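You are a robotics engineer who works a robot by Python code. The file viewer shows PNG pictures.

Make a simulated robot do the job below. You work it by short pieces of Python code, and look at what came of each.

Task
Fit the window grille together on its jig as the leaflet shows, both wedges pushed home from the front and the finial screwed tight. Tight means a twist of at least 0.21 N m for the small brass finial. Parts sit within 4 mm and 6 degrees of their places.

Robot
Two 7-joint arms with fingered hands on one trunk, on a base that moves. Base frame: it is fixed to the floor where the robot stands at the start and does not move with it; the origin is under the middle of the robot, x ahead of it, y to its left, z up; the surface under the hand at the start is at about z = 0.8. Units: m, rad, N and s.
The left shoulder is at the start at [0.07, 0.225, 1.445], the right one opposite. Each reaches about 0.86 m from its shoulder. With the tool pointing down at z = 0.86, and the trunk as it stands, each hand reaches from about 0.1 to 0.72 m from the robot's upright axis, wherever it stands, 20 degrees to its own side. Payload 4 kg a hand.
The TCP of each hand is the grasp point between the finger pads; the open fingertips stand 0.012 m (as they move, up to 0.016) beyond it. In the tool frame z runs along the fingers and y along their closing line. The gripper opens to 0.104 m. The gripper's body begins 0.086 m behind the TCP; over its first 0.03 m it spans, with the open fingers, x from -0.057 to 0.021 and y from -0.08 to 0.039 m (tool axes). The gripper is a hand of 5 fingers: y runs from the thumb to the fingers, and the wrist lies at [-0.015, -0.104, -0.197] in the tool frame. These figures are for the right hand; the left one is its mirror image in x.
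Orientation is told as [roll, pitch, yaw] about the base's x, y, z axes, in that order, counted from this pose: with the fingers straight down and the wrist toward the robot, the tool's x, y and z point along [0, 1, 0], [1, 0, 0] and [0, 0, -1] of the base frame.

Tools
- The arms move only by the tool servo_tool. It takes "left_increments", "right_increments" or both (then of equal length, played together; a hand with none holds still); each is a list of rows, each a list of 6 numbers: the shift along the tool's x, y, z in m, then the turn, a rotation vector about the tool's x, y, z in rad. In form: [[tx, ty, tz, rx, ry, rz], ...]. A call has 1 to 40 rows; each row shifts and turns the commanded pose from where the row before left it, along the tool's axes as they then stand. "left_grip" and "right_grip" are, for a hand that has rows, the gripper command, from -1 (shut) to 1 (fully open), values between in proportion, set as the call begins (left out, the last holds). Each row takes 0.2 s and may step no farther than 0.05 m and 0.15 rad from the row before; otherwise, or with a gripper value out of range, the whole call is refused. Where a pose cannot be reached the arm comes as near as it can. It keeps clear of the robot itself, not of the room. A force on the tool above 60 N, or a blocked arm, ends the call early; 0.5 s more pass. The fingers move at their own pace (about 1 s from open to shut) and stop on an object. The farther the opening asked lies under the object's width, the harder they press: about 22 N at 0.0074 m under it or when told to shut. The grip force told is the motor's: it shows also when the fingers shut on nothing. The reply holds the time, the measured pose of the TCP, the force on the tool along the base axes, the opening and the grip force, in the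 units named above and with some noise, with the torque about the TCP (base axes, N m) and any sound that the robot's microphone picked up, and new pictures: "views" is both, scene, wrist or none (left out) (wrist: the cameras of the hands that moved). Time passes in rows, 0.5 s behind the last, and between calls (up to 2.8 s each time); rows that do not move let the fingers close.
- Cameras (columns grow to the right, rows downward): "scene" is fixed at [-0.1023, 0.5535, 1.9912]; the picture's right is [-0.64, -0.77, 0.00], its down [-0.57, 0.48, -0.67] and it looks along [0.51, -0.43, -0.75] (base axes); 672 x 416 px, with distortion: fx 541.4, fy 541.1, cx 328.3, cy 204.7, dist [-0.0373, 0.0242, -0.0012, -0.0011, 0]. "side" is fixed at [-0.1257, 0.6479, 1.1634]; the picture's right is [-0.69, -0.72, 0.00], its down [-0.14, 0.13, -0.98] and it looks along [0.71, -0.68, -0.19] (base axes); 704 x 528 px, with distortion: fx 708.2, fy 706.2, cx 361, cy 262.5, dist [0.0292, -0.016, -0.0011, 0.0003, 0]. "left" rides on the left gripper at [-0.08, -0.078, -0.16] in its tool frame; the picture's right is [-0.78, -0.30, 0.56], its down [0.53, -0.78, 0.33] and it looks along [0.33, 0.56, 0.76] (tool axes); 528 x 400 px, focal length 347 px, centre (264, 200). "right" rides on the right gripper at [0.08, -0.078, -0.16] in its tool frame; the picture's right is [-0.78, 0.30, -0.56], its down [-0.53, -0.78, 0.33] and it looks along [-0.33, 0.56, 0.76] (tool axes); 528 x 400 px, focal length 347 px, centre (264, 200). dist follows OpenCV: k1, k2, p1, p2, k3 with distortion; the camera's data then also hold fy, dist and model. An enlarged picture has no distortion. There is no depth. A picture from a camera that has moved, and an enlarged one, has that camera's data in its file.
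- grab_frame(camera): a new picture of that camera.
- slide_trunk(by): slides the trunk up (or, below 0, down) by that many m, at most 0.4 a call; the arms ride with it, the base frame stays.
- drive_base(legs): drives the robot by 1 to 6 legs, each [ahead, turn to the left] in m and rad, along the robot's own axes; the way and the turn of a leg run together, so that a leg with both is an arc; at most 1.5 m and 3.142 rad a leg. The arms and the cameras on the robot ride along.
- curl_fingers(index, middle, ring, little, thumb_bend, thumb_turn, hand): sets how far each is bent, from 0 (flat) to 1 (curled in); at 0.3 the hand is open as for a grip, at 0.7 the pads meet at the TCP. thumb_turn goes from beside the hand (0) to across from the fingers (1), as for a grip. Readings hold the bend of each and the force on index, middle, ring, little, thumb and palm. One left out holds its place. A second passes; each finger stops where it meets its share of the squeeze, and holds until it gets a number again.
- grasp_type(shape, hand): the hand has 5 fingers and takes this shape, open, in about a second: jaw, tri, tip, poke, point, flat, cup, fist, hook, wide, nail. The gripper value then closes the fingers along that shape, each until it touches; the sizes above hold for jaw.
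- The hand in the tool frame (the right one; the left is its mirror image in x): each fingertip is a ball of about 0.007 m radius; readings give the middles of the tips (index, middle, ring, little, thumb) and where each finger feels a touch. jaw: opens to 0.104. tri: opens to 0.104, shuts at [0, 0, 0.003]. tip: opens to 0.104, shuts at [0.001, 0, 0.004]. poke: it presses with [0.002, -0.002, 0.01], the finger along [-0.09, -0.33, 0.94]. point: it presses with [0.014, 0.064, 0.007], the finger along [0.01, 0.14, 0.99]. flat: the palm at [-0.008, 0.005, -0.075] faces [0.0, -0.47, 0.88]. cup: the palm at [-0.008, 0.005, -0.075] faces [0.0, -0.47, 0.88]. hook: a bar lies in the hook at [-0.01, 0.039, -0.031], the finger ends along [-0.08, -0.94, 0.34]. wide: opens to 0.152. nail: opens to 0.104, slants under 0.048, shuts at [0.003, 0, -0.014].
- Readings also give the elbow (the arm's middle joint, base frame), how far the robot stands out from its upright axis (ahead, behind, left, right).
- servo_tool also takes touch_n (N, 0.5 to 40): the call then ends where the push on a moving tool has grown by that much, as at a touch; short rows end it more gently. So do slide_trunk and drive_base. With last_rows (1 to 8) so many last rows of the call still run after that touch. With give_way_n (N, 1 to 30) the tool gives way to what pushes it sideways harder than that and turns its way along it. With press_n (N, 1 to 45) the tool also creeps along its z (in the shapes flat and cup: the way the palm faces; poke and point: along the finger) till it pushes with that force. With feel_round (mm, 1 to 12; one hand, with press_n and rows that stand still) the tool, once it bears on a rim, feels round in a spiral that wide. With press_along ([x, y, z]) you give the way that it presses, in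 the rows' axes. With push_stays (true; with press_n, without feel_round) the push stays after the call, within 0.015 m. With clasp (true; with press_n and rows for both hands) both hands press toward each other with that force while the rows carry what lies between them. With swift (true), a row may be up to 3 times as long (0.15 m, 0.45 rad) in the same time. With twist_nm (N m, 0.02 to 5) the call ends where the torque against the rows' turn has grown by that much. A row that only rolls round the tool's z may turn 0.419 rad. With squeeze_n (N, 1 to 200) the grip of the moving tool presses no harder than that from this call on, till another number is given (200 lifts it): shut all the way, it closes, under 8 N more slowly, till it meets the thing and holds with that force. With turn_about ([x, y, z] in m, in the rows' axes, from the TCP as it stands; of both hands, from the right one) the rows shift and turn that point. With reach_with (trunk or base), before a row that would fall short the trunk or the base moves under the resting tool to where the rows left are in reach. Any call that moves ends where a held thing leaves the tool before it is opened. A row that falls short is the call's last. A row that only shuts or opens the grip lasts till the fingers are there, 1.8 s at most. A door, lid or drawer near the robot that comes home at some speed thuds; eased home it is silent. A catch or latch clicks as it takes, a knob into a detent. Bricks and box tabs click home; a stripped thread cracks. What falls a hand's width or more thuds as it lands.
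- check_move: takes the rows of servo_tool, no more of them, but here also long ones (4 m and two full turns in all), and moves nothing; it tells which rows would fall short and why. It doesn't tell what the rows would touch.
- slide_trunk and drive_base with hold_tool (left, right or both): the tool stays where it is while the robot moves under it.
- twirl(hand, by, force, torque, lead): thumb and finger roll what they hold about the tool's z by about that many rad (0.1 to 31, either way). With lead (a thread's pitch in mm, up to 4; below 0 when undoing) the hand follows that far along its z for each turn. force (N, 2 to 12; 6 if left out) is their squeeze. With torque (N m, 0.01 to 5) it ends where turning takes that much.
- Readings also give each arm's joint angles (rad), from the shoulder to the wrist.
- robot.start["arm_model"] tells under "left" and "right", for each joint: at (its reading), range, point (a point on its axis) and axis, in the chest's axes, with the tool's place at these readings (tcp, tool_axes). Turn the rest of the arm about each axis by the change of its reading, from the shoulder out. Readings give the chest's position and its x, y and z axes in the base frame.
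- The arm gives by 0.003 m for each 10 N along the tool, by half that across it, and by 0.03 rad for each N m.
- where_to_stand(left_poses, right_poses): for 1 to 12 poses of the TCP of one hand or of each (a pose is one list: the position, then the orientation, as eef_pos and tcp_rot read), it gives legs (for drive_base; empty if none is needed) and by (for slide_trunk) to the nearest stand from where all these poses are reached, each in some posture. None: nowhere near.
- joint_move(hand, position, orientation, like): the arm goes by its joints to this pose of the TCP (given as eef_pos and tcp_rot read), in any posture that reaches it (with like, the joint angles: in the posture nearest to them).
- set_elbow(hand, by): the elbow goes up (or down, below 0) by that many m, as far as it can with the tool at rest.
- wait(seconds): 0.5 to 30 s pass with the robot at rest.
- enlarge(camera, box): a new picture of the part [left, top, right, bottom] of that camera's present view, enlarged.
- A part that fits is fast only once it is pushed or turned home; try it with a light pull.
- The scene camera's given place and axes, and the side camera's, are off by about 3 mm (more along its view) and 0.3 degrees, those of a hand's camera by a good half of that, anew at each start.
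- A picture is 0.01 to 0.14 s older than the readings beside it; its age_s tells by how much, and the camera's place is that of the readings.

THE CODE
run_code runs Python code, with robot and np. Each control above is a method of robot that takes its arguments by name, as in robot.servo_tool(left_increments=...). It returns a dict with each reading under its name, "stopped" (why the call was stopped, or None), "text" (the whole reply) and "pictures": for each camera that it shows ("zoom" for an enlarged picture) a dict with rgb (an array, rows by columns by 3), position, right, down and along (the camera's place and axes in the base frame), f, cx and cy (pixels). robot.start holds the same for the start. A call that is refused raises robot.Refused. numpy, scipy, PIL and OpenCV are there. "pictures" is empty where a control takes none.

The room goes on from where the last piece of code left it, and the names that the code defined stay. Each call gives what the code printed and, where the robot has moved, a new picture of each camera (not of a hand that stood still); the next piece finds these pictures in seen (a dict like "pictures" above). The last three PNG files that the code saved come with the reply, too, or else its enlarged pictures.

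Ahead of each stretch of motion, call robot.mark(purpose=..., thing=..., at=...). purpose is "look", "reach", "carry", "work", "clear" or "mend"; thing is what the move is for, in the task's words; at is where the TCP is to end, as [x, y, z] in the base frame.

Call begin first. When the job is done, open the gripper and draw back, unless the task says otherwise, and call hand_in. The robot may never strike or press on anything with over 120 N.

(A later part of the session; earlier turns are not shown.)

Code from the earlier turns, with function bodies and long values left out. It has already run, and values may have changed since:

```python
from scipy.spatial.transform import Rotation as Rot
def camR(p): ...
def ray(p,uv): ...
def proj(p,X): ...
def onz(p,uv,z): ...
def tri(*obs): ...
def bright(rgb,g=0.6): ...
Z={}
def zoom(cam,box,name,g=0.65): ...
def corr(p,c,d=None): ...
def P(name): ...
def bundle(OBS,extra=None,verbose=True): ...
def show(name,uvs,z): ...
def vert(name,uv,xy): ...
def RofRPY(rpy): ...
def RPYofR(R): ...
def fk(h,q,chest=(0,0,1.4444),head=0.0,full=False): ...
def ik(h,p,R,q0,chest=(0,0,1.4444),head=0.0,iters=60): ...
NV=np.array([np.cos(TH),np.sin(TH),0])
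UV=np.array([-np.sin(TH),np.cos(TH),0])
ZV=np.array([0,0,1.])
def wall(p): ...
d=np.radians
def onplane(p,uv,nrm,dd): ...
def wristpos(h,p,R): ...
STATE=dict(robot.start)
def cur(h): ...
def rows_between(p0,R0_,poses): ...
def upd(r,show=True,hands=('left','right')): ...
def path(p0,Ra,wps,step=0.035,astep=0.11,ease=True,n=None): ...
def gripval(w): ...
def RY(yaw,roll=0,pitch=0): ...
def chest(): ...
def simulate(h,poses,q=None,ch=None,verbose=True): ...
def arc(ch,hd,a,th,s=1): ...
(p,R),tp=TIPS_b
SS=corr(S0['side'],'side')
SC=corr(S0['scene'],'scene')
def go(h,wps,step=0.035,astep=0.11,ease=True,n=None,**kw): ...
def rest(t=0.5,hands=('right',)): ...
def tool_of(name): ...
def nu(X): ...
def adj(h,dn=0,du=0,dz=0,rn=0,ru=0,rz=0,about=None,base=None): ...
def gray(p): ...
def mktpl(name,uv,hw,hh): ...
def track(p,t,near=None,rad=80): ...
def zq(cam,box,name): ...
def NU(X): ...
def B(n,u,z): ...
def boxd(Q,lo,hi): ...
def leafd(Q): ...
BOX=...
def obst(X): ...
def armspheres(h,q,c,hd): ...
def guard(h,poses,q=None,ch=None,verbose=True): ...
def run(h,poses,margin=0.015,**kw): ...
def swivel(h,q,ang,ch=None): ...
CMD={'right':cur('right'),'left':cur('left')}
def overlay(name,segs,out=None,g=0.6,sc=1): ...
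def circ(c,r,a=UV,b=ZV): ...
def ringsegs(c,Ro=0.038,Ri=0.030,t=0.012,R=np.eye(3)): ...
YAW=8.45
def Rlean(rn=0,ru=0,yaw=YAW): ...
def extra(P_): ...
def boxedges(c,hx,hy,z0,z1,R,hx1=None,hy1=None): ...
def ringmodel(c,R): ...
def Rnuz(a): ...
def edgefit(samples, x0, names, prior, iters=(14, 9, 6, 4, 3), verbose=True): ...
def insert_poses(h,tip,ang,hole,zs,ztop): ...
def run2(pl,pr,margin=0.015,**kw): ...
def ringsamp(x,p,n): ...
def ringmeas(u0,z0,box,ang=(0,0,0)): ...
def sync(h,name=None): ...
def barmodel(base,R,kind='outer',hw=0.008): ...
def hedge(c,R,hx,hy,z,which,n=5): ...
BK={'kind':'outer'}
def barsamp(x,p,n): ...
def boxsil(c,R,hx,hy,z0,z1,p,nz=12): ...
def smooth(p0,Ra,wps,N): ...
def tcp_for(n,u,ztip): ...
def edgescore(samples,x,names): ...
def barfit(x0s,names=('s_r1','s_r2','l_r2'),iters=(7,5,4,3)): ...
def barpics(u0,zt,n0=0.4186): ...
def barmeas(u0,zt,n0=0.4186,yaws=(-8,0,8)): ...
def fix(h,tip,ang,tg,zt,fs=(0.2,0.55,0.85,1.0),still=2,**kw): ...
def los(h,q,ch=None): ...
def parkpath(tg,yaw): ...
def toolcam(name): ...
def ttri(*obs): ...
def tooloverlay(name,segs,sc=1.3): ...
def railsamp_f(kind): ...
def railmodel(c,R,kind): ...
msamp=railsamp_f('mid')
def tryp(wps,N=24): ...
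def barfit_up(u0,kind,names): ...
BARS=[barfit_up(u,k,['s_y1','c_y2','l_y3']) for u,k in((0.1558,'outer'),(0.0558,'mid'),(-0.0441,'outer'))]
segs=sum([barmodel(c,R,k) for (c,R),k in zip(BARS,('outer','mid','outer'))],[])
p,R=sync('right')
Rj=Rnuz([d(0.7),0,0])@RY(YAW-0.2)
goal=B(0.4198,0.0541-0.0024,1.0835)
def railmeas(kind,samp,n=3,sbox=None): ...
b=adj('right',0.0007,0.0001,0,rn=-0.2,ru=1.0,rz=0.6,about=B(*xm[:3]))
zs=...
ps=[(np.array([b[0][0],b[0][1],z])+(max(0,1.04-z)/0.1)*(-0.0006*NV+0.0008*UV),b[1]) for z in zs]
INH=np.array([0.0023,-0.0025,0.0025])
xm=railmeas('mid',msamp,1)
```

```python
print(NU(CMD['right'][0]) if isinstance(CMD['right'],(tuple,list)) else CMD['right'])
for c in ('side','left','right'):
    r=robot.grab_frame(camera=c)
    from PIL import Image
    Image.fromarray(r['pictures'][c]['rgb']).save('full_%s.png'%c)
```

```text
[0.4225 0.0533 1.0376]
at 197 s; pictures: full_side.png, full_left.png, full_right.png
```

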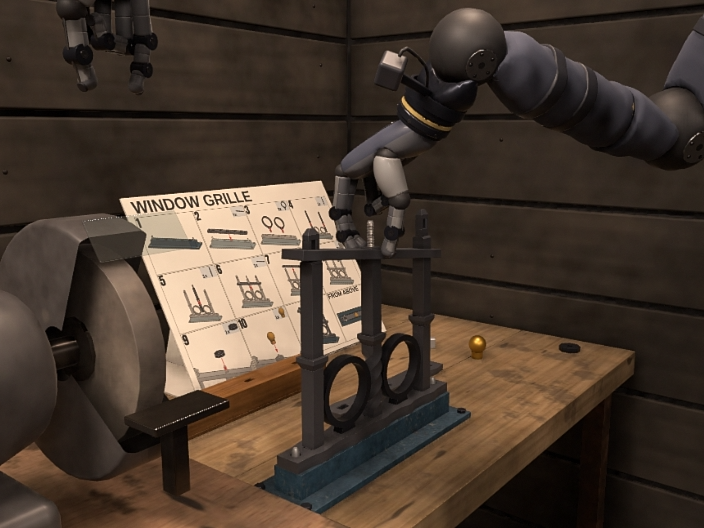

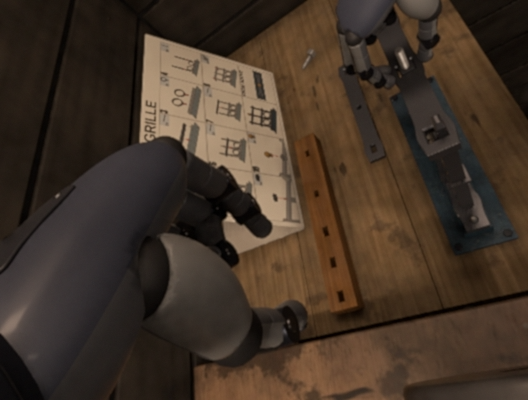

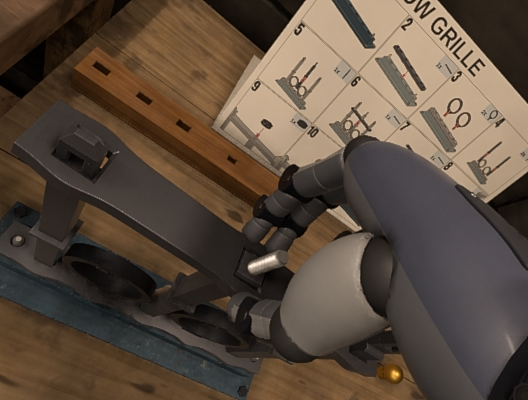

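```python
zoom('right',[35,100,145,200],'r_h',0.55)
zoom('left',[395,90,475,170],'l_h',0.55)
zoom('side',[275,205,445,285],'s_h',0.55)
print(STATE['right_finger forces'] if 'right_finger forces' in STATE else STATE.keys())
```

```text
[10.5, 6.9, 0.0, 0.0, 18.0, 0.0]
at 197 s; pictures: r_h.png, l_h.png, s_h.png
```

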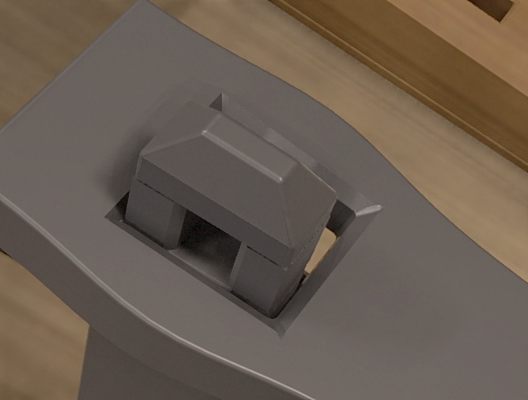

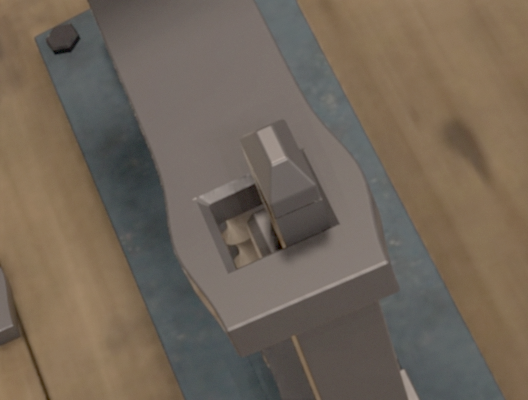

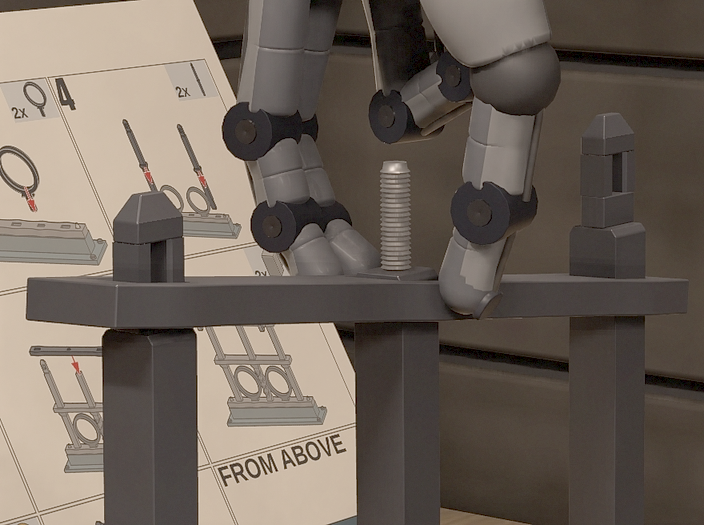

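```python
def T_(obs):
    r=tri(obs); return r
for nm,obs in dict(top=[('r_h',250,145),('l_h',270,144),('s_h',148,194)],
    c_pp=[('r_h',222,94),('l_h',229,272)],c_pm=[('r_h',381,207),('l_h',194,198)],c_mp=[('r_h',105,217),('l_h',340,224)]).items():
    try:
        r=tri(*obs); print(nm,r)
    except Exception as e: print(e)
```

```text
too many values to unpack (expected 2)
too many values to unpack (expected 2)
too many values to unpack (expected 2)
too many values to unpack (expected 2)
at 197 s; pictures: none, as the robot has not moved
```

```python
def T3(*obs):
    X,e=tri(*[(P(n),(a,b)) for n,a,b in obs]); return NU(X),e
for nm,obs in dict(top=[('r_h',250,145),('l_h',270,144),('s_h',148,194)],
    c_pp=[('r_h',222,94),('l_h',229,272)],c_pm=[('r_h',381,207),('l_h',194,198)],c_mp=[('r_h',105,217),('l_h',340,224)],top2=[('r_h',250,145),('l_h',270,144)]).items():
    print(nm,T3(*obs))
print('stud top side',NU(onplane(P('s_h'),(396,163),B(0.42,0.0536,1),UV)) if True else '')
print('R top side',NU(onplane(P('s_h'),(608,116),B(0.42,-0.0455,1),UV)))
print('L top side',NU(onplane(P('s_h'),(148,194),B(0.42,0.1542,1),UV)))
pt,Rt=tool_of('r_h'); print(NU(pt), Rot.from_matrix(Rt@RY(YAW).T).as_rotvec(degrees=True))
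```

```text
top (array([0.4182, 0.1547, 1.0686]), [0.5, 1.0, 0.7])
c_pp (array([0.432 , 0.1638, 1.0499]), [0.4, 0.4])
c_pm (array([0.4321, 0.1443, 1.0474]), [0.4, 0.4])
c_mp (array([0.4124, 0.164 , 1.0506]), [0.4, 0.4])
top2 (array([0.4178, 0.1548, 1.07  ]), [0.5, 0.5])
stud top side [-11.632   4.148   3.113]
R top side [-5.3699  2.1085  2.0002]
L top side [-42.9482  14.0589   8.4211]
[0.4225 0.0533 1.0376] [0.6036 1.0062 0.3826]
at 197 s; pictures: none, as the robot has not moved
```

```python
robot.mark(purpose='carry',thing='middle rail',at=[float(v) for v in B(0.421,0.054,0.952)])
sync('right')
r=go('right',[adj('right',dn=-0.0012,dz=0.0015,rz=2.2,rn=-1.0)],n=4,still=2)
print(r['text'][-900:])
zoom('right',[35,100,145,200],'r_h',0.55)
zoom('left',[395,90,475,170],'l_h',0.55)
zoom('side',[275,205,445,285],'s_h',0.55)
```

```text
guard right {} ikerr 0.0000 jointmargin 0.41 q [ 0.5   0.02 -1.23  1.76 -0.07 -1.6   1.05] elb [ 0.237 -0.209  1.159]
t 198.2 stopped None
right p [0.411, 0.1147, 1.0447] rpy° [-0.06, 0.86, 10.77] F [0.5, -0.6, 4.5] T [0.07, -0.13, -0.04] w 0.0083 g 17.4 elb [0.238, -0.2102, 1.1594] wall 0.269
  >> right joints allow a turn about the tool's z of: [0.349, -3.142] | stops so far: 1
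[-0.36, -0.52, 4.12]
right_ft_torque: [0.07, -0.13, -0.04]
right_width: 0.0083
right_grip_force: 17.4
right_shape: tri
right_bend: [0.69, 0.72, 1.0, 1.0, 0.67, 1.0]
right_finger forces: [12.4, 0.0, 0.0, 0.0, 10.5, 0.0]
right_fingertips: [[0.0092, 0.0091, 0.0029], [-0.0086, 0.0014, -0.0002], [-0.0252, -0.0047, -0.0649], [-0.0376, -0.0062, -0.0707], [-0.0007, -0.0058, -0.0002]]
right_touch: [[0.0111, 0.0079, 0.0088], -, -, -, [0.002, -0.0011, 0.0001]]
right_joint angles: [0.501, 0.007, -1.223, 1.758, -0.072, -1.604, 1.052]
right_elbow: [0.238, -0.2102, 1.1594]
right joints allow a turn about the tool's z of: [0.349, -3.142]
trunk travel left (down, up): [-0.942, -0.002]
robot x, y, heading: [0.0038, -0.0, -0.005]
stands out: [0.542, 0.27, 0.577, 0.308]
chest position: [0.0031, 0.0007, 1.4476]
chest axes: [[1.0, -0.006, 0.0003], [0.006, 1.0, 0.0001], [-0.0003, -0.0001, 1.0]]
stops so far: 1
at 198 s; pictures: scene, right, side, r_h.png, l_h.png, s_h.png
```

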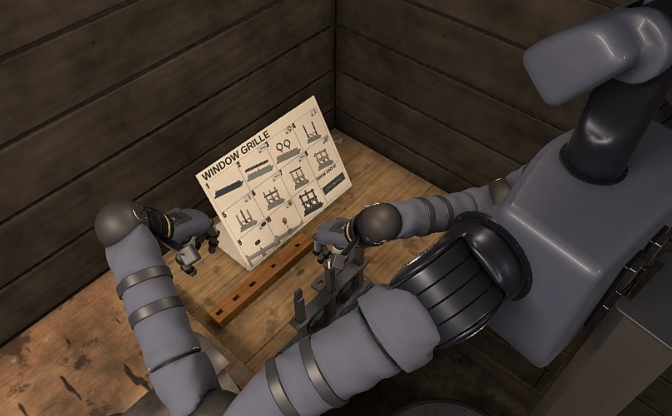

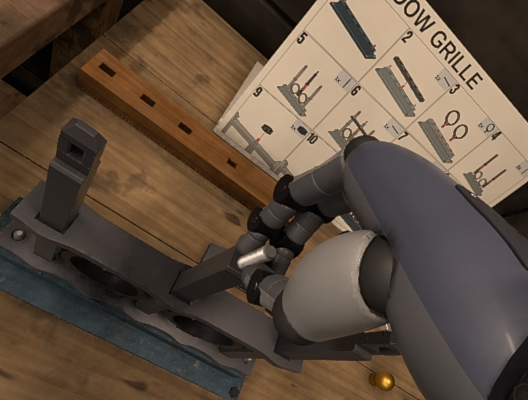

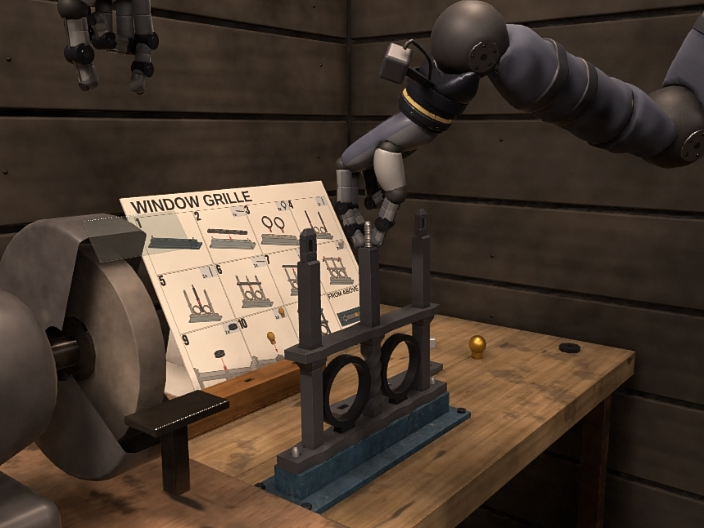

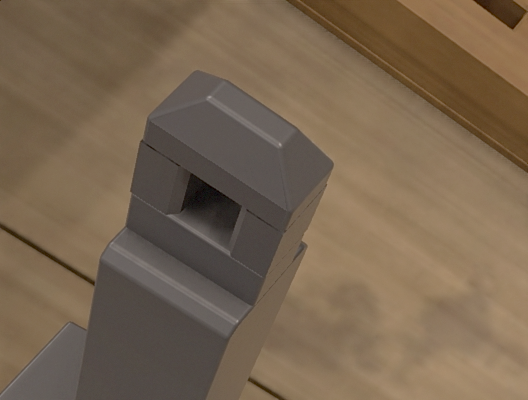

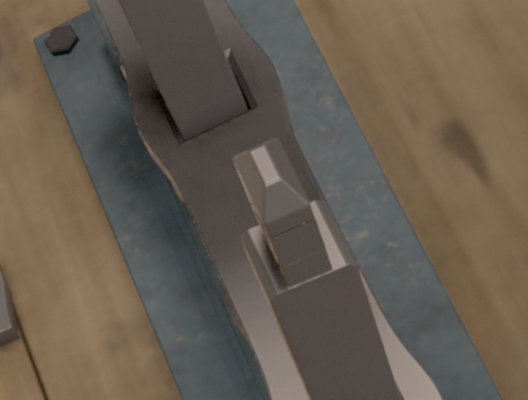

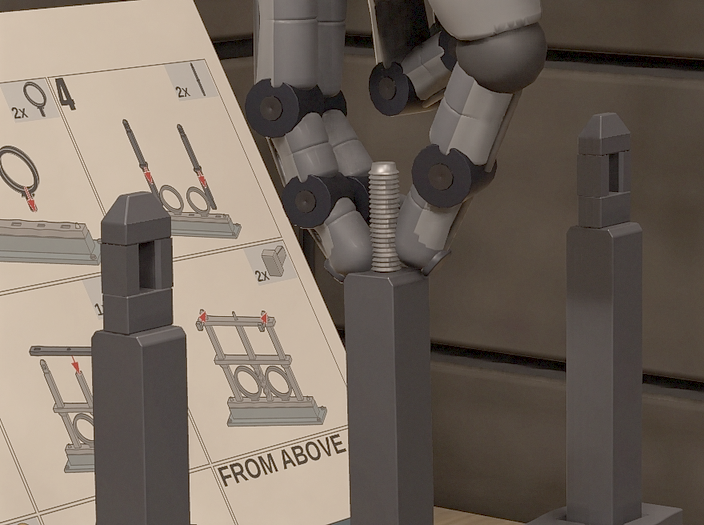

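```python
print(BOX)
zoom('side',[270,285,450,480],'s_m',0.55)
overlay('s_m',railmodel(B(0.4187,0.0558,0.9506),np.eye(3),'mid'),g=0.55)
zoom('left',[320,40,420,180],'l_t',0.55)
overlay('l_t',railmodel(B(0.5139,-0.1087,0.811),np.eye(3),'top'),g=0.55)
r=robot.grab_frame(camera='left'); Z['l_f']=r['pictures']['left']; overlay('l_f',railmodel(B(0.5139,-0.1087,0.811),np.eye(3),'top'),g=0.55,sc=1.5)
```

```text
{'table': ([0.298, -0.505, 0.76], [0.9, 0.29, 0.801]), 'benchL': ([0.1, 0.29, 0.0], [0.9, 1.2, 0.89]), 'grinder': ([0.355, 0.346, 0.85], [0.56, 0.9, 1.108]), 'grille': ([0.4, -0.08, 0.8], [0.437, 0.195, 0.93]), 'rest': ([0.315, 0.35, 0.85], [0.36, 0.42, 0.985]), 'barR': ([0.405, -0.057, 0.8], [0.432, -0.031, 1.068]), 'barL': ([0.405, 0.143, 0.8], [0.435, 0.169, 1.068]), 'barM': ([0.407, 0.044, 0.8], [0.431, 0.068, 1.065])}
at 198 s; pictures: s_m.png, l_t.png, l_f.png
```

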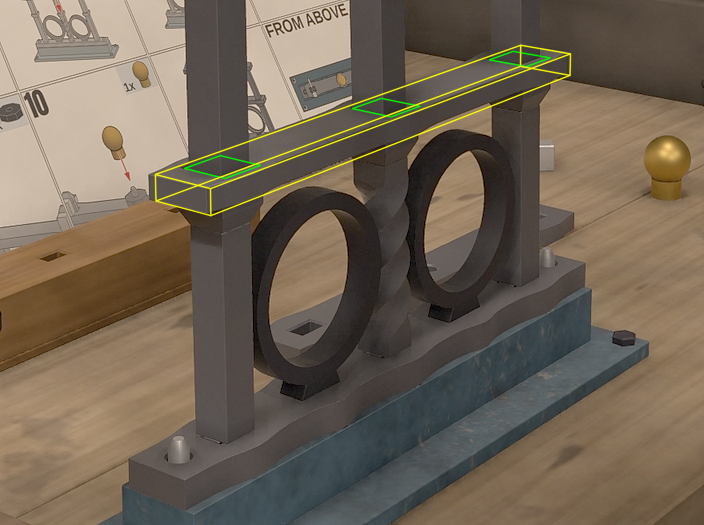

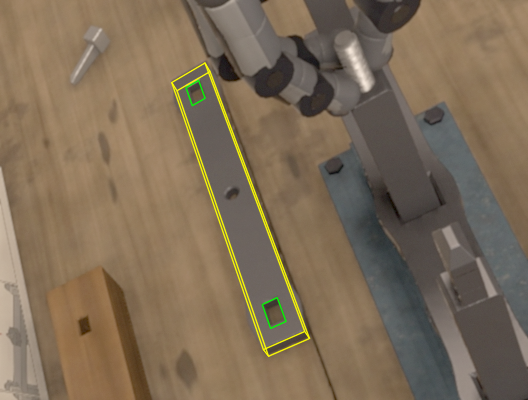

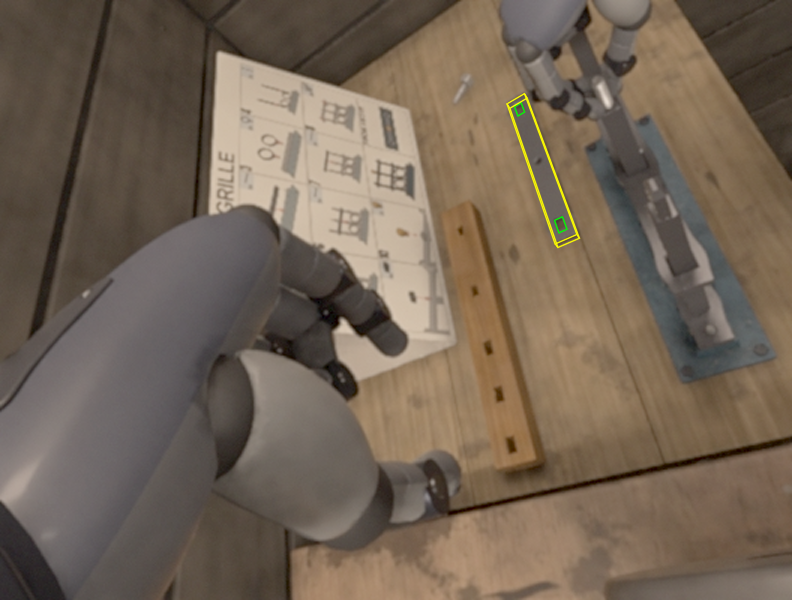

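```python
BOX['grille']=([0.4,-0.08,0.8],[0.437,0.195,0.952])
p0,R0=cur('right')
for lean in (10,15,20,25):
    Rg=Rnuz([d(lean),0,0])@RY(YAW)
    pg=B(0.5139+0.002,-0.1087,0.8125)
    ps=path(p0,R0,[(p0+[0,0,0.05],R0),(B(0.49,-0.06,1.09),Rg),(B(0.516,-0.12,0.98),Rg),(pg+[0,0,0.04],Rg),(pg,Rg)])
    print(lean); m,e,q=guard('right',ps[3:-2]); 
    X,rad,nm,_=armspheres('right',ik('right',pg,Rg,q,*chest())[0],*chest()); o=obst(X)
    print({k:(round(float((v-rad).min()),3),nm[(v-rad).argmin()]) for k,v in o.items() if (v-rad).min()<0.12})
```

```text
10
guard right {'grille': (0.051, 'flange', 10), 'barR': (-0.009, 'cam', 10)} ikerr 0.0000 jointmargin 0.42 q [ 0.43  0.26 -0.98  1.15  0.34 -0.57  0.57] elb [ 0.217 -0.294  1.159]
{'table': (0.111, 'flange'), 'grille': (0.019, 'cam'), 'barR': (-0.009, 'cam'), 'barM': (0.092, 'cam')}
15
guard right {'wallR': (0.058, 'upper', 5), 'barR': (0.007, 'cam', 10)} ikerr 0.0001 jointmargin 0.45 q [ 0.43  0.28 -0.97  1.13  0.49 -0.49  0.48] elb [ 0.216 -0.301  1.16 ]
{'table': (0.106, 'flange'), 'grille': (0.022, 'cam'), 'barR': (0.007, 'cam'), 'barM': (0.108, 'cam')}
20
guard right {'wallR': (0.051, 'upper', 5), 'barR': (0.023, 'cam', 10)} ikerr 0.0001 jointmargin 0.49 q [ 0.44  0.3  -0.99  1.09  0.69 -0.41  0.36] elb [ 0.219 -0.308  1.164]
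{'table': (0.1, 'flange'), 'grille': (0.028, 'cam'), 'barR': (0.023, 'cam')}
25
guard right {'wallR': (0.045, 'upper', 6), 'barR': (0.039, 'cam', 11)} ikerr 0.0001 jointmargin 0.47 q [ 0.47  0.32 -1.05  1.04  0.98 -0.32  0.18] elb [ 0.225 -0.314  1.169]
{'table': (0.093, 'flange'), 'grille': (0.037, 'cam'), 'barR': (0.039, 'cam')}
at 198 s; pictures: none, as the robot has not moved
```

```python
robot.mark(purpose='clear',thing='middle rail',at=[float(v) for v in B(0.47,-0.05,1.10)])
CMD['right']=cur('right'); p0,R0=CMD['right']
LEAN=19
Rg=Rnuz([d(LEAN),0,0])@RY(YAW)
Rm=Rnuz([d(LEAN*0.7),0,0])@RY(YAW)
ps=[(p0,R0),(p0+[0,0,0.001],R0)]+path(p0+[0,0,0.001],R0,[(p0+[0,0,0.045],R0),(B(0.45,0.0,1.105),Rnuz([d(6),0,0])@RY(YAW)),(B(0.505,-0.10,1.07),Rm)])
r=run('right',ps,grip=gripval(0.05))
r=upd(robot.grasp_type(shape='tip',hand='right'),False)
robot.mark(purpose='reach',thing='top rail',at=[float(v) for v in B(0.516,-0.1087,0.812)])
pg=B(0.5139+0.002,-0.1087,0.8125)
r=go('right',[(B(0.516,-0.115,0.98),Rg),(pg+[0,0,0.028],Rg)],grip=gripval(0.038),still=1)
print(STATE['right_fingertips'],STATE['right_width'])
zq('right',[100,130,380,340],'r_t'); zq('left',[320,40,420,180],'l_t')
overlay('r_t',railmodel(B(0.5139,-0.1087,0.811),np.eye(3),'top'),g=0.55,sc=1.3); overlay('l_t',railmodel(B(0.5139,-0.1087,0.811),np.eye(3),'top'),g=0.55,sc=1.3)
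```

```text
guard right {'wallR': (0.048, 'upper', 10)} ikerr 0.0001 jointmargin 0.39 q [ 0.57  0.48 -0.88  1.8   0.65 -1.06  0.47] elb [ 0.243 -0.363  1.202]
t 202.5 stopped None
right p [0.4842, -0.0416, 1.068] rpy° [11.86, -3.72, 19.31] F [0.1, 0.5, -0.3] T [0.0, 0.03, 0.0] w 0.0508 g 0.1 elb [0.2124, -0.3764, 1.1913] wall 0.108
  >> right joints allow a turn about the tool's z of: [1.222, -3.665] | stops so far: 1
guard right {'wallR': (0.04, 'upper', 0), 'grille': (0.056, 'cam', 8), 'barR': (0.038, 'cam', 8)} ikerr 0.0001 jointmargin 0.71 q [ 0.52  0.3  -1.11  0.98  1.16 -0.33 -0.16] elb [ 0.239 -0.307  1.174]
t 205.9 stopped None
right p [0.4984, -0.0532, 0.8357] rpy° [17.36, -5.9, 18.51] F [0.4, -0.3, -0.6] T [-0.02, 0.0, 0.0] w 0.0362 g 0.0 elb [0.1877, -0.3295, 1.1534] wall 0.158
  >> right joints allow a turn about the tool's z of: [1.047, -0.175] | stops so far: 1
[[-0.0001, 0.0261, 0.0041], [-0.009, -0.0033, -0.0468], [-0.0252, -0.0074, -0.0554], [-0.0362, -0.0083, -0.062], [0.0004, -0.027, 0.0037]] 0.0362
at 206 s; pictures: scene, right, left, side, r_t.png, l_t.png
```

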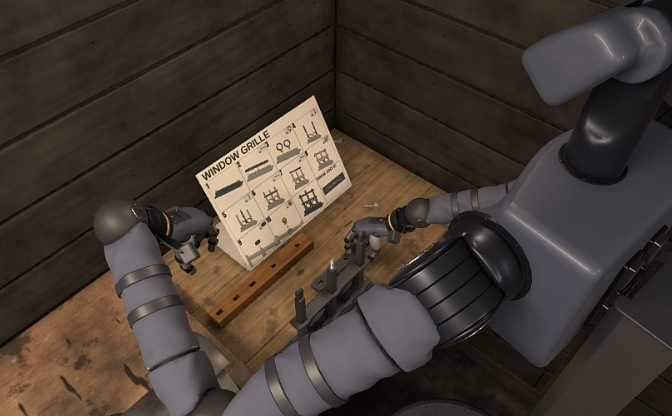

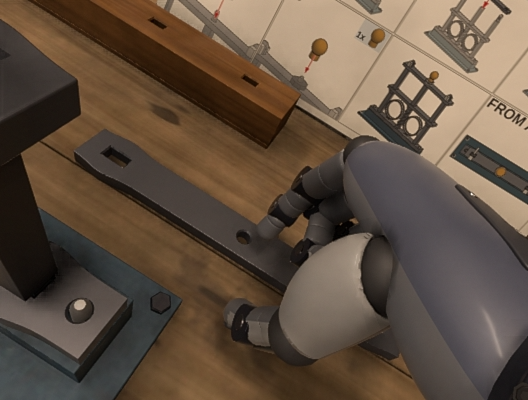

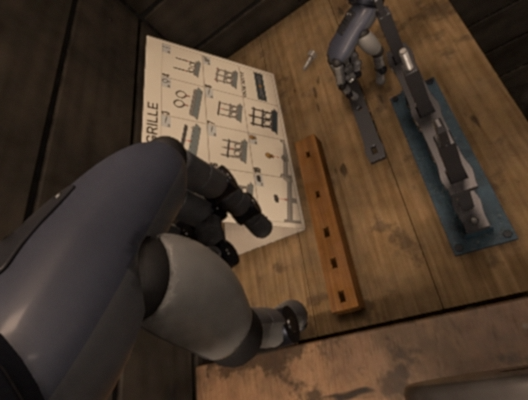

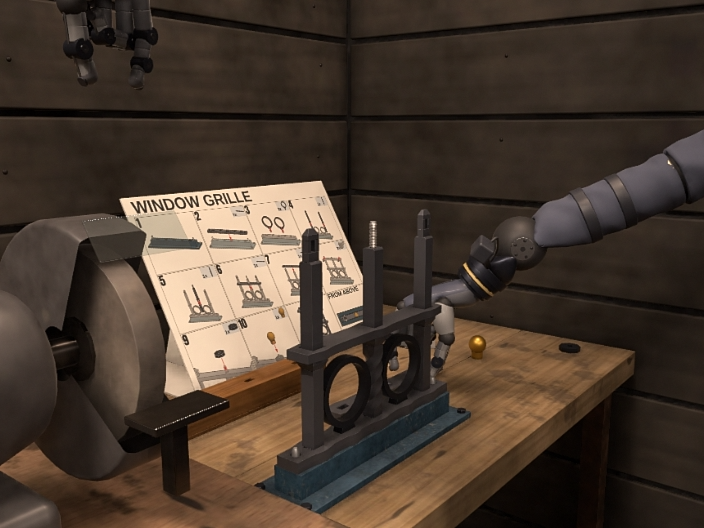

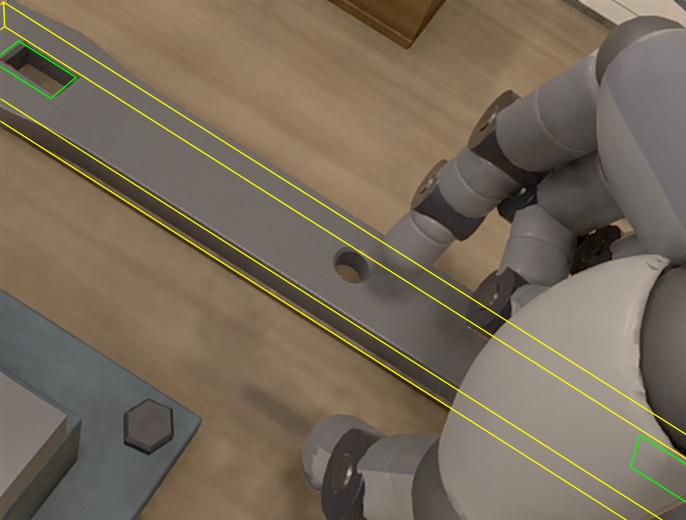

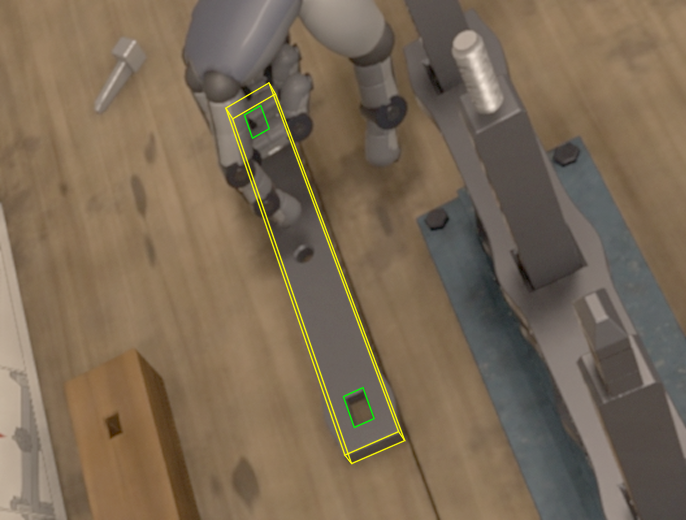

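```python
print(r['text'])
q=np.array(STATE['right_joint angles']); print(fk('right',q,*chest())[:1], CMD['right'][0], cur('right')[0], tool_of('r_t')[0])
print(Rot.from_matrix(cur('right')[1]@CMD['right'][1].T).as_rotvec(degrees=True))
print(np.round(R0,3), np.linalg.det(R0)); print(np.round(RY(10.77),3))
```

```text
t: 205.9
left_eef_pos: [0.4817, 0.3602, 1.2062]
left_tcp_rot: [-0.001, -0.001, -1.22]
left_wrist_force: [-0.5, -0.1, 0.2]
left_ft_torque: [-0.03, -0.03, 0.03]
left_width: 0.0381
left_grip_force: 0.0
left_shape: tip
left_bend: [0.53, 0.93, 0.95, 0.96, 0.56, 1.0]
left_finger forces: [0.1, 0.0, 0.0, 0.0, 0.1, 0.0]
left_fingertips: [[-0.0001, 0.0276, 0.0034], [0.0089, -0.0037, -0.0481], [0.0253, -0.0073, -0.0555], [0.0354, -0.0077, -0.0622], [-0.0008, -0.0281, 0.0026]]
left_joint angles: [0.454, 1.025, -0.159, 1.693, 1.635, -1.566, -0.911]
left_elbow: [0.1744, 0.5016, 1.2974]
right_eef_pos: [0.4984, -0.0532, 0.8357]
right_tcp_rot: [0.303, -0.103, 0.323]
right_wrist_force: [0.4, -0.3, -0.6]
right_ft_torque: [-0.02, 0.0, 0.0]
right_width: 0.0362
right_grip_force: 0.0
right_shape: tip
right_bend: [0.55, 0.93, 0.95, 0.96, 0.56, 1.0]
right_finger forces: [0.0, 0.0, 0.0, 0.0, 0.1, 0.1]
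right_fingertips: [[-0.0001, 0.0261, 0.0041], [-0.009, -0.0033, -0.0468], [-0.0252, -0.0074, -0.0554], [-0.0362, -0.0083, -0.062], [0.0004, -0.027, 0.0037]]
right_joint angles: [0.342, 0.363, -0.977, 1.175, 0.485, -0.335, 0.492]
right_elbow: [0.1877, -0.3295, 1.1534]
right joints allow a turn about the tool's z of: [1.047, -0.175]
trunk travel left (down, up): [-0.942, -0.002]
robot x, y, heading: [0.0038, -0.0, -0.005]
stands out: [0.544, 0.27, 0.578, 0.408]
chest position: [0.0034, 0.0008, 1.4469]
chest axes: [[1.0, -0.006, -0.0001], [0.006, 1.0, 0.0], [0.0001, 0.0, 1.0]]
stops so far: 1
(array([ 0.4989, -0.0529,  0.836 ]),) [ 0.5263 -0.0317  0.8405] [ 0.4984 -0.0532  0.8357] [ 0.5006 -0.053   0.8363]
[-0.2177 -6.128   9.9625]
[[-0.367  0.93  -0.028]
 [ 0.93   0.367 -0.01 ]
 [ 0.001 -0.03  -1.   ]] 1.0000000000000016
[[-0.535  0.845 -0.026]
 [ 0.845  0.534 -0.015]
 [ 0.001 -0.03  -1.   ]]
at 206 s; pictures: none, as the robot has not moved
```

```python
R0=np.array([[0.,1,0],[1,0,0],[0,0,-1]])
print(np.round(RY(0),3))
pt,Rt=sync('right'); print(pt,NU(pt),Rot.from_matrix(Rt@cur('right')[1].T).as_rotvec(degrees=True))
tsamp=railsamp_f('top')
zq('right',[60,110,340,320],'r_t'); zq('left',[320,40,420,180],'l_t')
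print('hole C',NU(onplane(P('r_t'),(0,0),ZV,0.811)) )
overlay('r_t',railmodel(B(0.5139,-0.1087,0.811),np.eye(3),'top'),g=0.55,sc=1)
Image.fromarray(bright(Z['r_t']['rgb'],0.5)).save('r_t0.png')
```

```text
[[ 0.  1.  0.]
 [ 1.  0.  0.]
 [ 0.  0. -1.]]
[ 0.5006 -0.053   0.8363] [ 0.4874 -0.126   0.8363] [-0.1407 -0.1241  0.1516]
hole C [0.5233 0.0431 0.811 ]
at 206 s; pictures: r_t.png, r_t0.png
```

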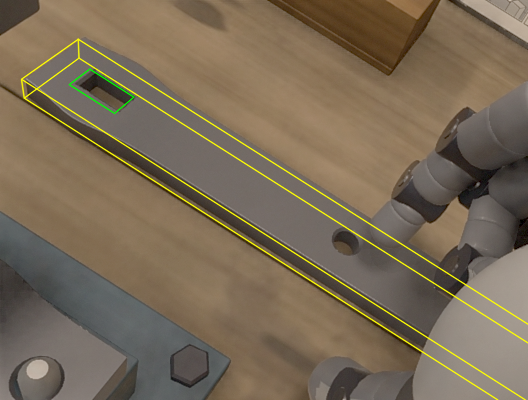

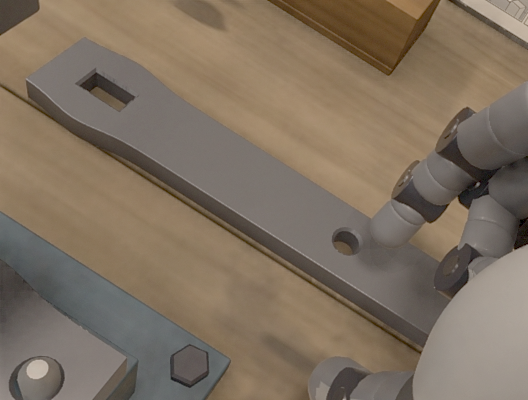

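```python
zoom('right',[205,205,285,270],'r_c',0.5)
for nm,uv in dict(C=(346,241),L1=(94,70),L2=(135,96),L3=(118,113),L4=(76,85),near=(300,260),near2=(200,191),far=(300,179),far2=(220,126)).items():
    print(nm,NU(onplane(P('r_t'),uv,ZV,0.811)))
```

```text
C [ 0.5156 -0.1095  0.811 ]
L1 [ 0.5195 -0.0008  0.811 ]
L2 [ 0.5195 -0.0183  0.811 ]
L3 [ 0.5098 -0.019   0.811 ]
L4 [ 0.5102 -0.0012  0.811 ]
near [ 0.4994 -0.1001  0.811 ]
near2 [ 0.5012 -0.0591  0.811 ]
far [ 0.5275 -0.0834  0.811 ]
far2 [ 0.5283 -0.0483  0.811 ]
at 206 s; pictures: r_c.png
```

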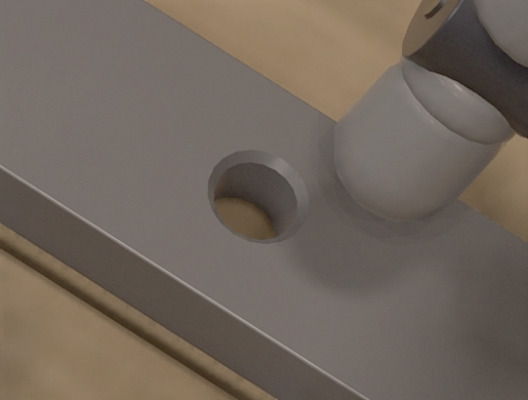

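```python
for nm,uv in dict(C=(258,196),near=(180,281),near2=(20,180),far=(240,60)).items():
    print(nm,NU(onplane(P('r_c'),uv,ZV,0.811)))
Rg=Rnuz([d(LEAN),0,0])@RY(YAW)
CT=B(0.5152,-0.1093,0.8077)   # pinch point
TIPC=np.array([0.0002,-0.0010,0.0045])
pg=CT-Rg@TIPC
print(NU(pg))
robot.mark(purpose='reach',thing='top rail',at=[float(v) for v in pg])
r=go('right',[(pg+[0,0,0.016],Rg)],step=0.015,astep=0.06,still=1)
pt,Rt=sync('right'); print(NU(pt),Rot.from_matrix(Rt@Rg.T).as_rotvec(degrees=True),STATE['right_fingertips'])
tp=np.array(STATE['right_fingertips']); print('tips',NU(pt+Rt@tp[0]),NU(pt+Rt@tp[4]))
zoom('right',[175,200,315,345],'r_c',0.5); zoom('left',[335,65,395,125],'l_c',0.5)
```

```text
C [ 0.5157 -0.1099  0.811 ]
near [ 0.5018 -0.1079  0.811 ]
near2 [ 0.5018 -0.0884  0.811 ]
far [ 0.5296 -0.1     0.811 ]
[ 0.5162 -0.111   0.8119]
guard right {'grille': (0.043, 'cam', 5), 'barR': (0.006, 'cam', 5)} ikerr 0.0000 jointmargin 0.60 q [ 0.36  0.2  -0.84  1.03  0.37 -0.46  0.61] elb [ 0.2   -0.277  1.147]
Traceback (most recent call last):
  File "code107", line 9, in <module>
    r=go('right',[(pg+[0,0,0.016],Rg)],step=0.015,astep=0.06,still=1)
  File "code26", line 13, in go
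    p0,Ra=CMD[h]; return run(h,path(p0,Ra,wps,step,astep,ease,n),**kw)
                         ~~~^^^^^^^^^^^^^^^^^^^^^^^^^^^^^^^^^^^^^^^^^^
  File "code38", line 41, in run
    if m<margin or e>0.002: raise RuntimeError('guard refused')
                            ^^^^^^^^^^^^^^^^^^^^^^^^^^^^^^^^^^^
RuntimeError: guard refused
at 206 s; pictures: none, as the robot has not moved
```

```python
LEAN=24
Rg=Rnuz([d(LEAN),0,0])@RY(YAW)
CT=B(0.5154,-0.1095,0.8077)
pg=CT-Rg@TIPC
robot.mark(purpose='reach',thing='top rail',at=[float(v) for v in pg])
r=go('right',[(pg+[0,0,0.017],Rg)],step=0.015,astep=0.06,still=1)
pt,Rt=sync('right'); print(NU(pt),Rot.from_matrix(Rt@Rg.T).as_rotvec(degrees=True),STATE['right_fingertips'])
tp=np.array(STATE['right_fingertips']); print('tips',NU(pt+Rt@tp[0]),NU(pt+Rt@tp[4]))
zoom('right',[175,200,315,345],'r_c',0.5); zoom('left',[335,65,395,125],'l_c',0.5)
```

```text
guard right {'grille': (0.048, 'cam', 2), 'barR': (0.023, 'cam', 5)} ikerr 0.0001 jointmargin 0.65 q [ 0.4   0.25 -0.93  1.    0.58 -0.37  0.57] elb [ 0.21  -0.291  1.154]
t 207.6 stopped None
right p [0.525, -0.0343, 0.8309] rpy° [24.18, 0.17, 8.42] F [-0.1, 0.4, 0.4] T [-0.04, 0.01, 0.0] w 0.0366 g 0.0 elb [0.2073, -0.2908, 1.1523] wall 0.194
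  >> right joints allow a turn about the tool's z of: [0.873, 0.0] | stops so far: 1
[ 0.5136 -0.1108  0.8299] [ 0.1154  0.2741 -0.0702] [[-0.0001, 0.0261, 0.0041], [-0.009, -0.0033, -0.0468], [-0.0252, -0.0074, -0.0554], [-0.0362, -0.0083, -0.062], [0.0004, -0.027, 0.0037]]
tips [ 0.5397 -0.1092  0.826 ] [ 0.4866 -0.1089  0.8268]
at 208 s; pictures: scene, right, side, r_c.png, l_c.png
```

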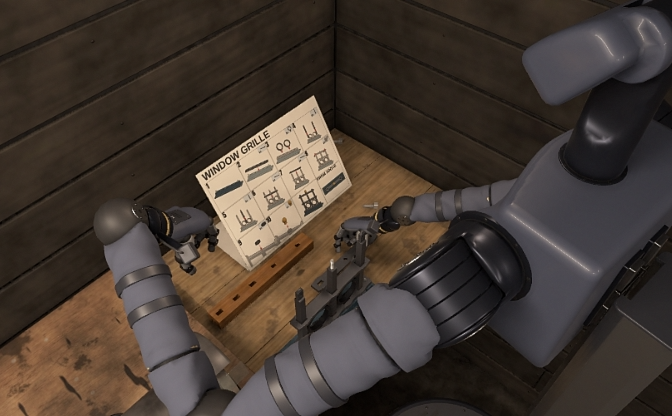

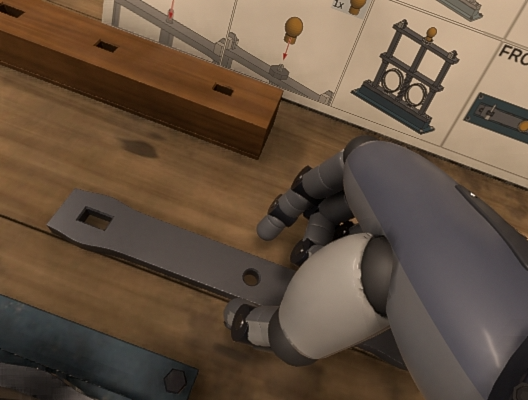

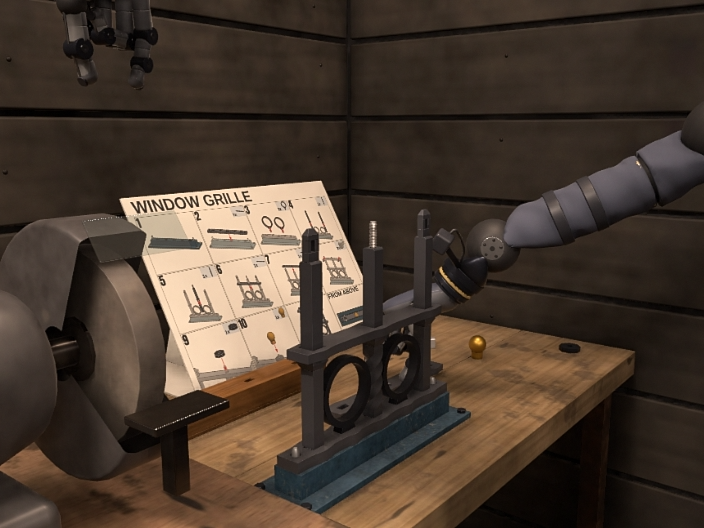

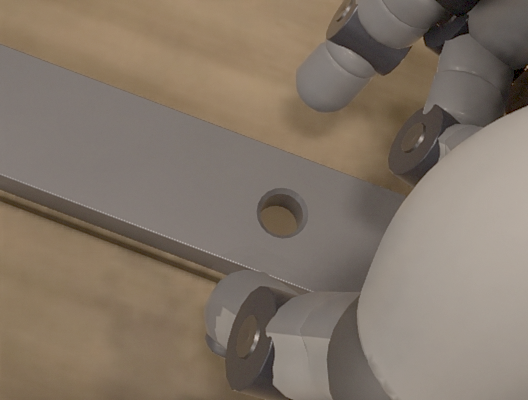

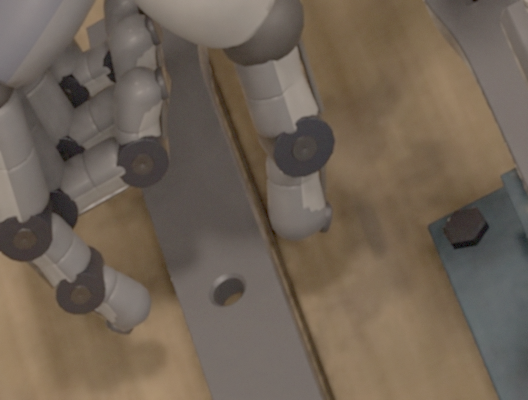

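```python
print('hole',T3(('r_c',283,213),('l_c',228,291)),NU(onplane(P('r_c'),(283,213),ZV,0.811)),NU(onplane(P('l_c'),(228,291),ZV,0.811)))
print('index',T3(('r_c',326,82),('l_c',126,305)))
print('thumb',T3(('r_c',239,303),('l_c',296,212)))
for nm in('r_c','l_c'): print(nm,proj(P(nm),np.array([pt+Rt@tp[0],pt+Rt@tp[4]])))
```

```text
hole (array([ 0.5143, -0.1099,  0.8089]), [0.6, 0.6]) [ 0.5141 -0.11    0.811 ] [ 0.5135 -0.1079  0.811 ]
index (array([ 0.5396, -0.1087,  0.8259]), [0.3, 0.3])
thumb (array([ 0.4872, -0.107 ,  0.8297]), [0.5, 0.5])
r_c [[327.4359  83.0656]
 [244.0776 316.0598]]
l_c [[123.9744 303.3701]
 [297.5232 211.7436]]
at 208 s; pictures: none, as the robot has not moved
```

```python
p1,R1=adj('right',dn=0.0016,du=-0.0005,dz=-0.0155,ru=-0.5)
r=go('right',[(p1,R1)],n=4,grip=gripval(0.034))
down=[float(v) for v in R1.T@np.array([0,0,-1.])]
r=run('right',[],still=5,press_n=4,press_along=down)
print(NU(cur('right')[0]),STATE['right_finger forces'],STATE['right_fingertips'],STATE.get('right_touch'))
zoom('right',[175,200,315,345],'r_c',0.5); zoom('left',[335,75,395,135],'l_c',0.5)
pt,Rt=tool_of('r_c'); tp=np.array(STATE['right_fingertips']); print('tips',NU(pt+Rt@tp[0]),NU(pt+Rt@tp[4]))
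```

```text
guard right {'grille': (0.035, 'cam', 3), 'barR': (0.023, 'cam', 1)} ikerr 0.0000 jointmargin 0.63 q [ 0.42  0.23 -0.96  0.92  0.63 -0.3   0.53] elb [ 0.214 -0.284  1.155]
t 208.7 stopped None
right p [0.5252, -0.035, 0.8123] rpy° [24.18, -0.46, 8.48] F [0.2, -0.6, 0.2] T [0.01, 0.01, -0.01] w 0.0346 g 0.0 elb [0.2145, -0.2847, 1.1538] wall 0.199
  >> right joints allow a turn about the tool's z of: [0.873, 0.0] | stops so far: 1
t 210.2 stopped None
right p [0.5263, -0.0346, 0.813] rpy° [24.24, -0.34, 8.48] F [-0.2, -0.9, 6.5] T [-0.05, 0.19, 0.04] w 0.0329 g 0.0 elb [0.2196, -0.2843, 1.1544] wall 0.199
  >> right joints allow a turn about the tool's z of: [0.873, 0.0] | stops so far: 1
[ 0.5155 -0.1116  0.813 ] [0.1, 0.1, 0.1, 0.0, 5.5, 0.0] [[0.0003, 0.0232, 0.0042], [-0.009, -0.0033, -0.0468], [-0.0252, -0.0074, -0.0554], [-0.0349, -0.0081, -0.0609], [0.0002, -0.0248, 0.0027]] [None, None, None, None, [-0.0048, -0.027, 0.0122]]
tips [ 0.5386 -0.1101  0.8099] [ 0.4906 -0.1109  0.811 ]
at 210 s; pictures: scene, right, side, r_c.png, l_c.png
```

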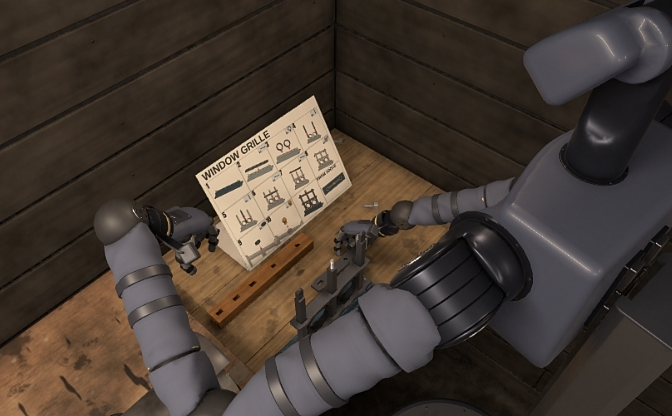

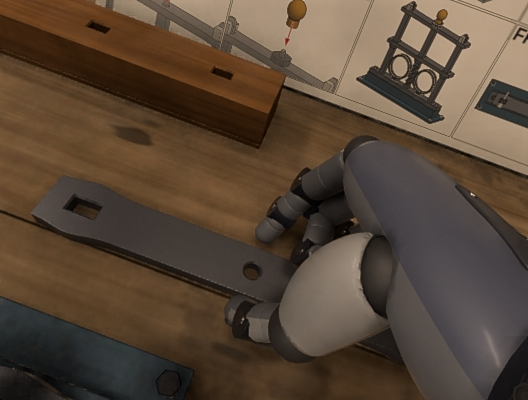

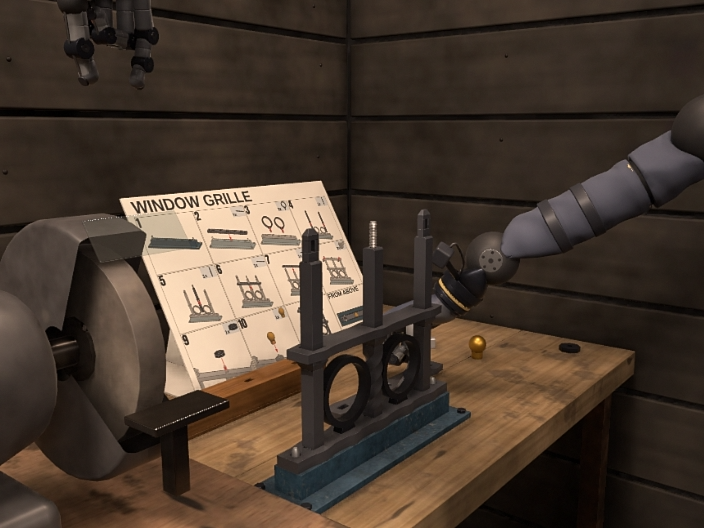

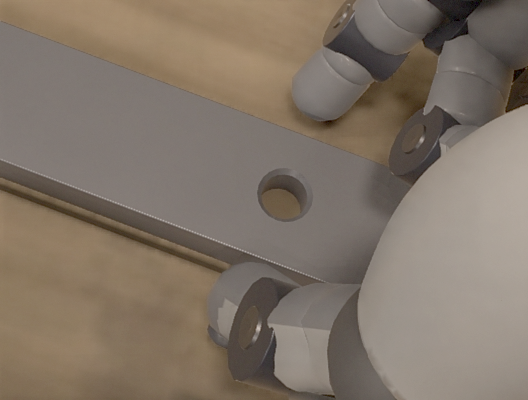

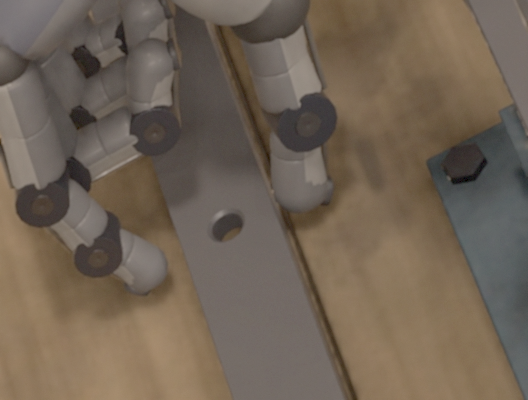

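```python
robot.mark(purpose='mend',thing='top rail',at=[float(v) for v in B(0.515,-0.108,0.81)])
sync('right')
r=go('right',[adj('right',dz=0.018)],n=2)
r=upd(robot.grasp_type(shape='nail',hand='right'),False); print(STATE['right_fingertips'],STATE['right_width'])
r=run('right',[],still=3,grip=gripval(0.038))
print(STATE['right_fingertips'],STATE['right_width'],STATE['right_bend'])
zoom('right',[175,200,335,345],'r_c',0.5); zoom('left',[330,55,400,125],'l_c',0.5)
pt,Rt=tool_of('r_c'); tp=np.array(STATE['right_fingertips']); print('tips',[NU(pt+Rt@t_) for t_ in tp])
```

```text
guard right {'grille': (0.043, 'cam', 0), 'barR': (0.024, 'cam', 0)} ikerr 0.0000 jointmargin 0.64 q [ 0.4   0.25 -0.93  1.    0.58 -0.36  0.56] elb [ 0.208 -0.292  1.156]
t 211.2 stopped None
right p [0.5254, -0.0346, 0.8288] rpy° [24.01, -0.23, 8.54] F [-0.1, -0.6, -0.6] T [0.0, -0.01, -0.01] w 0.0322 g 0.2 elb [0.2074, -0.2907, 1.1522] wall 0.194
  >> right joints allow a turn about the tool's z of: [0.873, 0.0] | stops so far: 1
[[0.0, 0.0578, 0.0038], [-0.009, -0.0033, -0.0468], [-0.0252, -0.0074, -0.0554], [-0.0349, -0.0081, -0.0609], [0.0005, -0.0592, 0.0002]] 0.0919
t 214.1 stopped None
right p [0.5257, -0.0344, 0.8289] rpy° [24.01, -0.34, 8.54] F [0.4, 0.4, -0.3] T [0.0, 0.0, -0.01] w 0.0376 g 0.0 elb [0.2074, -0.2907, 1.1522] wall 0.194
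  >> right joints allow a turn about the tool's z of: [0.873, 0.0] | stops so far: 1
[[0.0015, 0.0258, -0.0138], [-0.0082, -0.0041, -0.0468], [-0.0252, -0.0074, -0.0554], [-0.0368, -0.0078, -0.0613], [0.001, -0.0274, -0.0151]] 0.0376 [0.66, 0.93, 0.95, 0.96, 0.44, 1.0]
tips [array([ 0.542 , -0.1157,  0.8414]), array([ 0.5121, -0.1381,  0.8674]), array([ 0.5088, -0.1572,  0.8683]), array([ 0.5084, -0.1702,  0.869 ]), array([ 0.4888, -0.1169,  0.8421])]
at 214 s; pictures: scene, right, side, r_c.png, l_c.png
```

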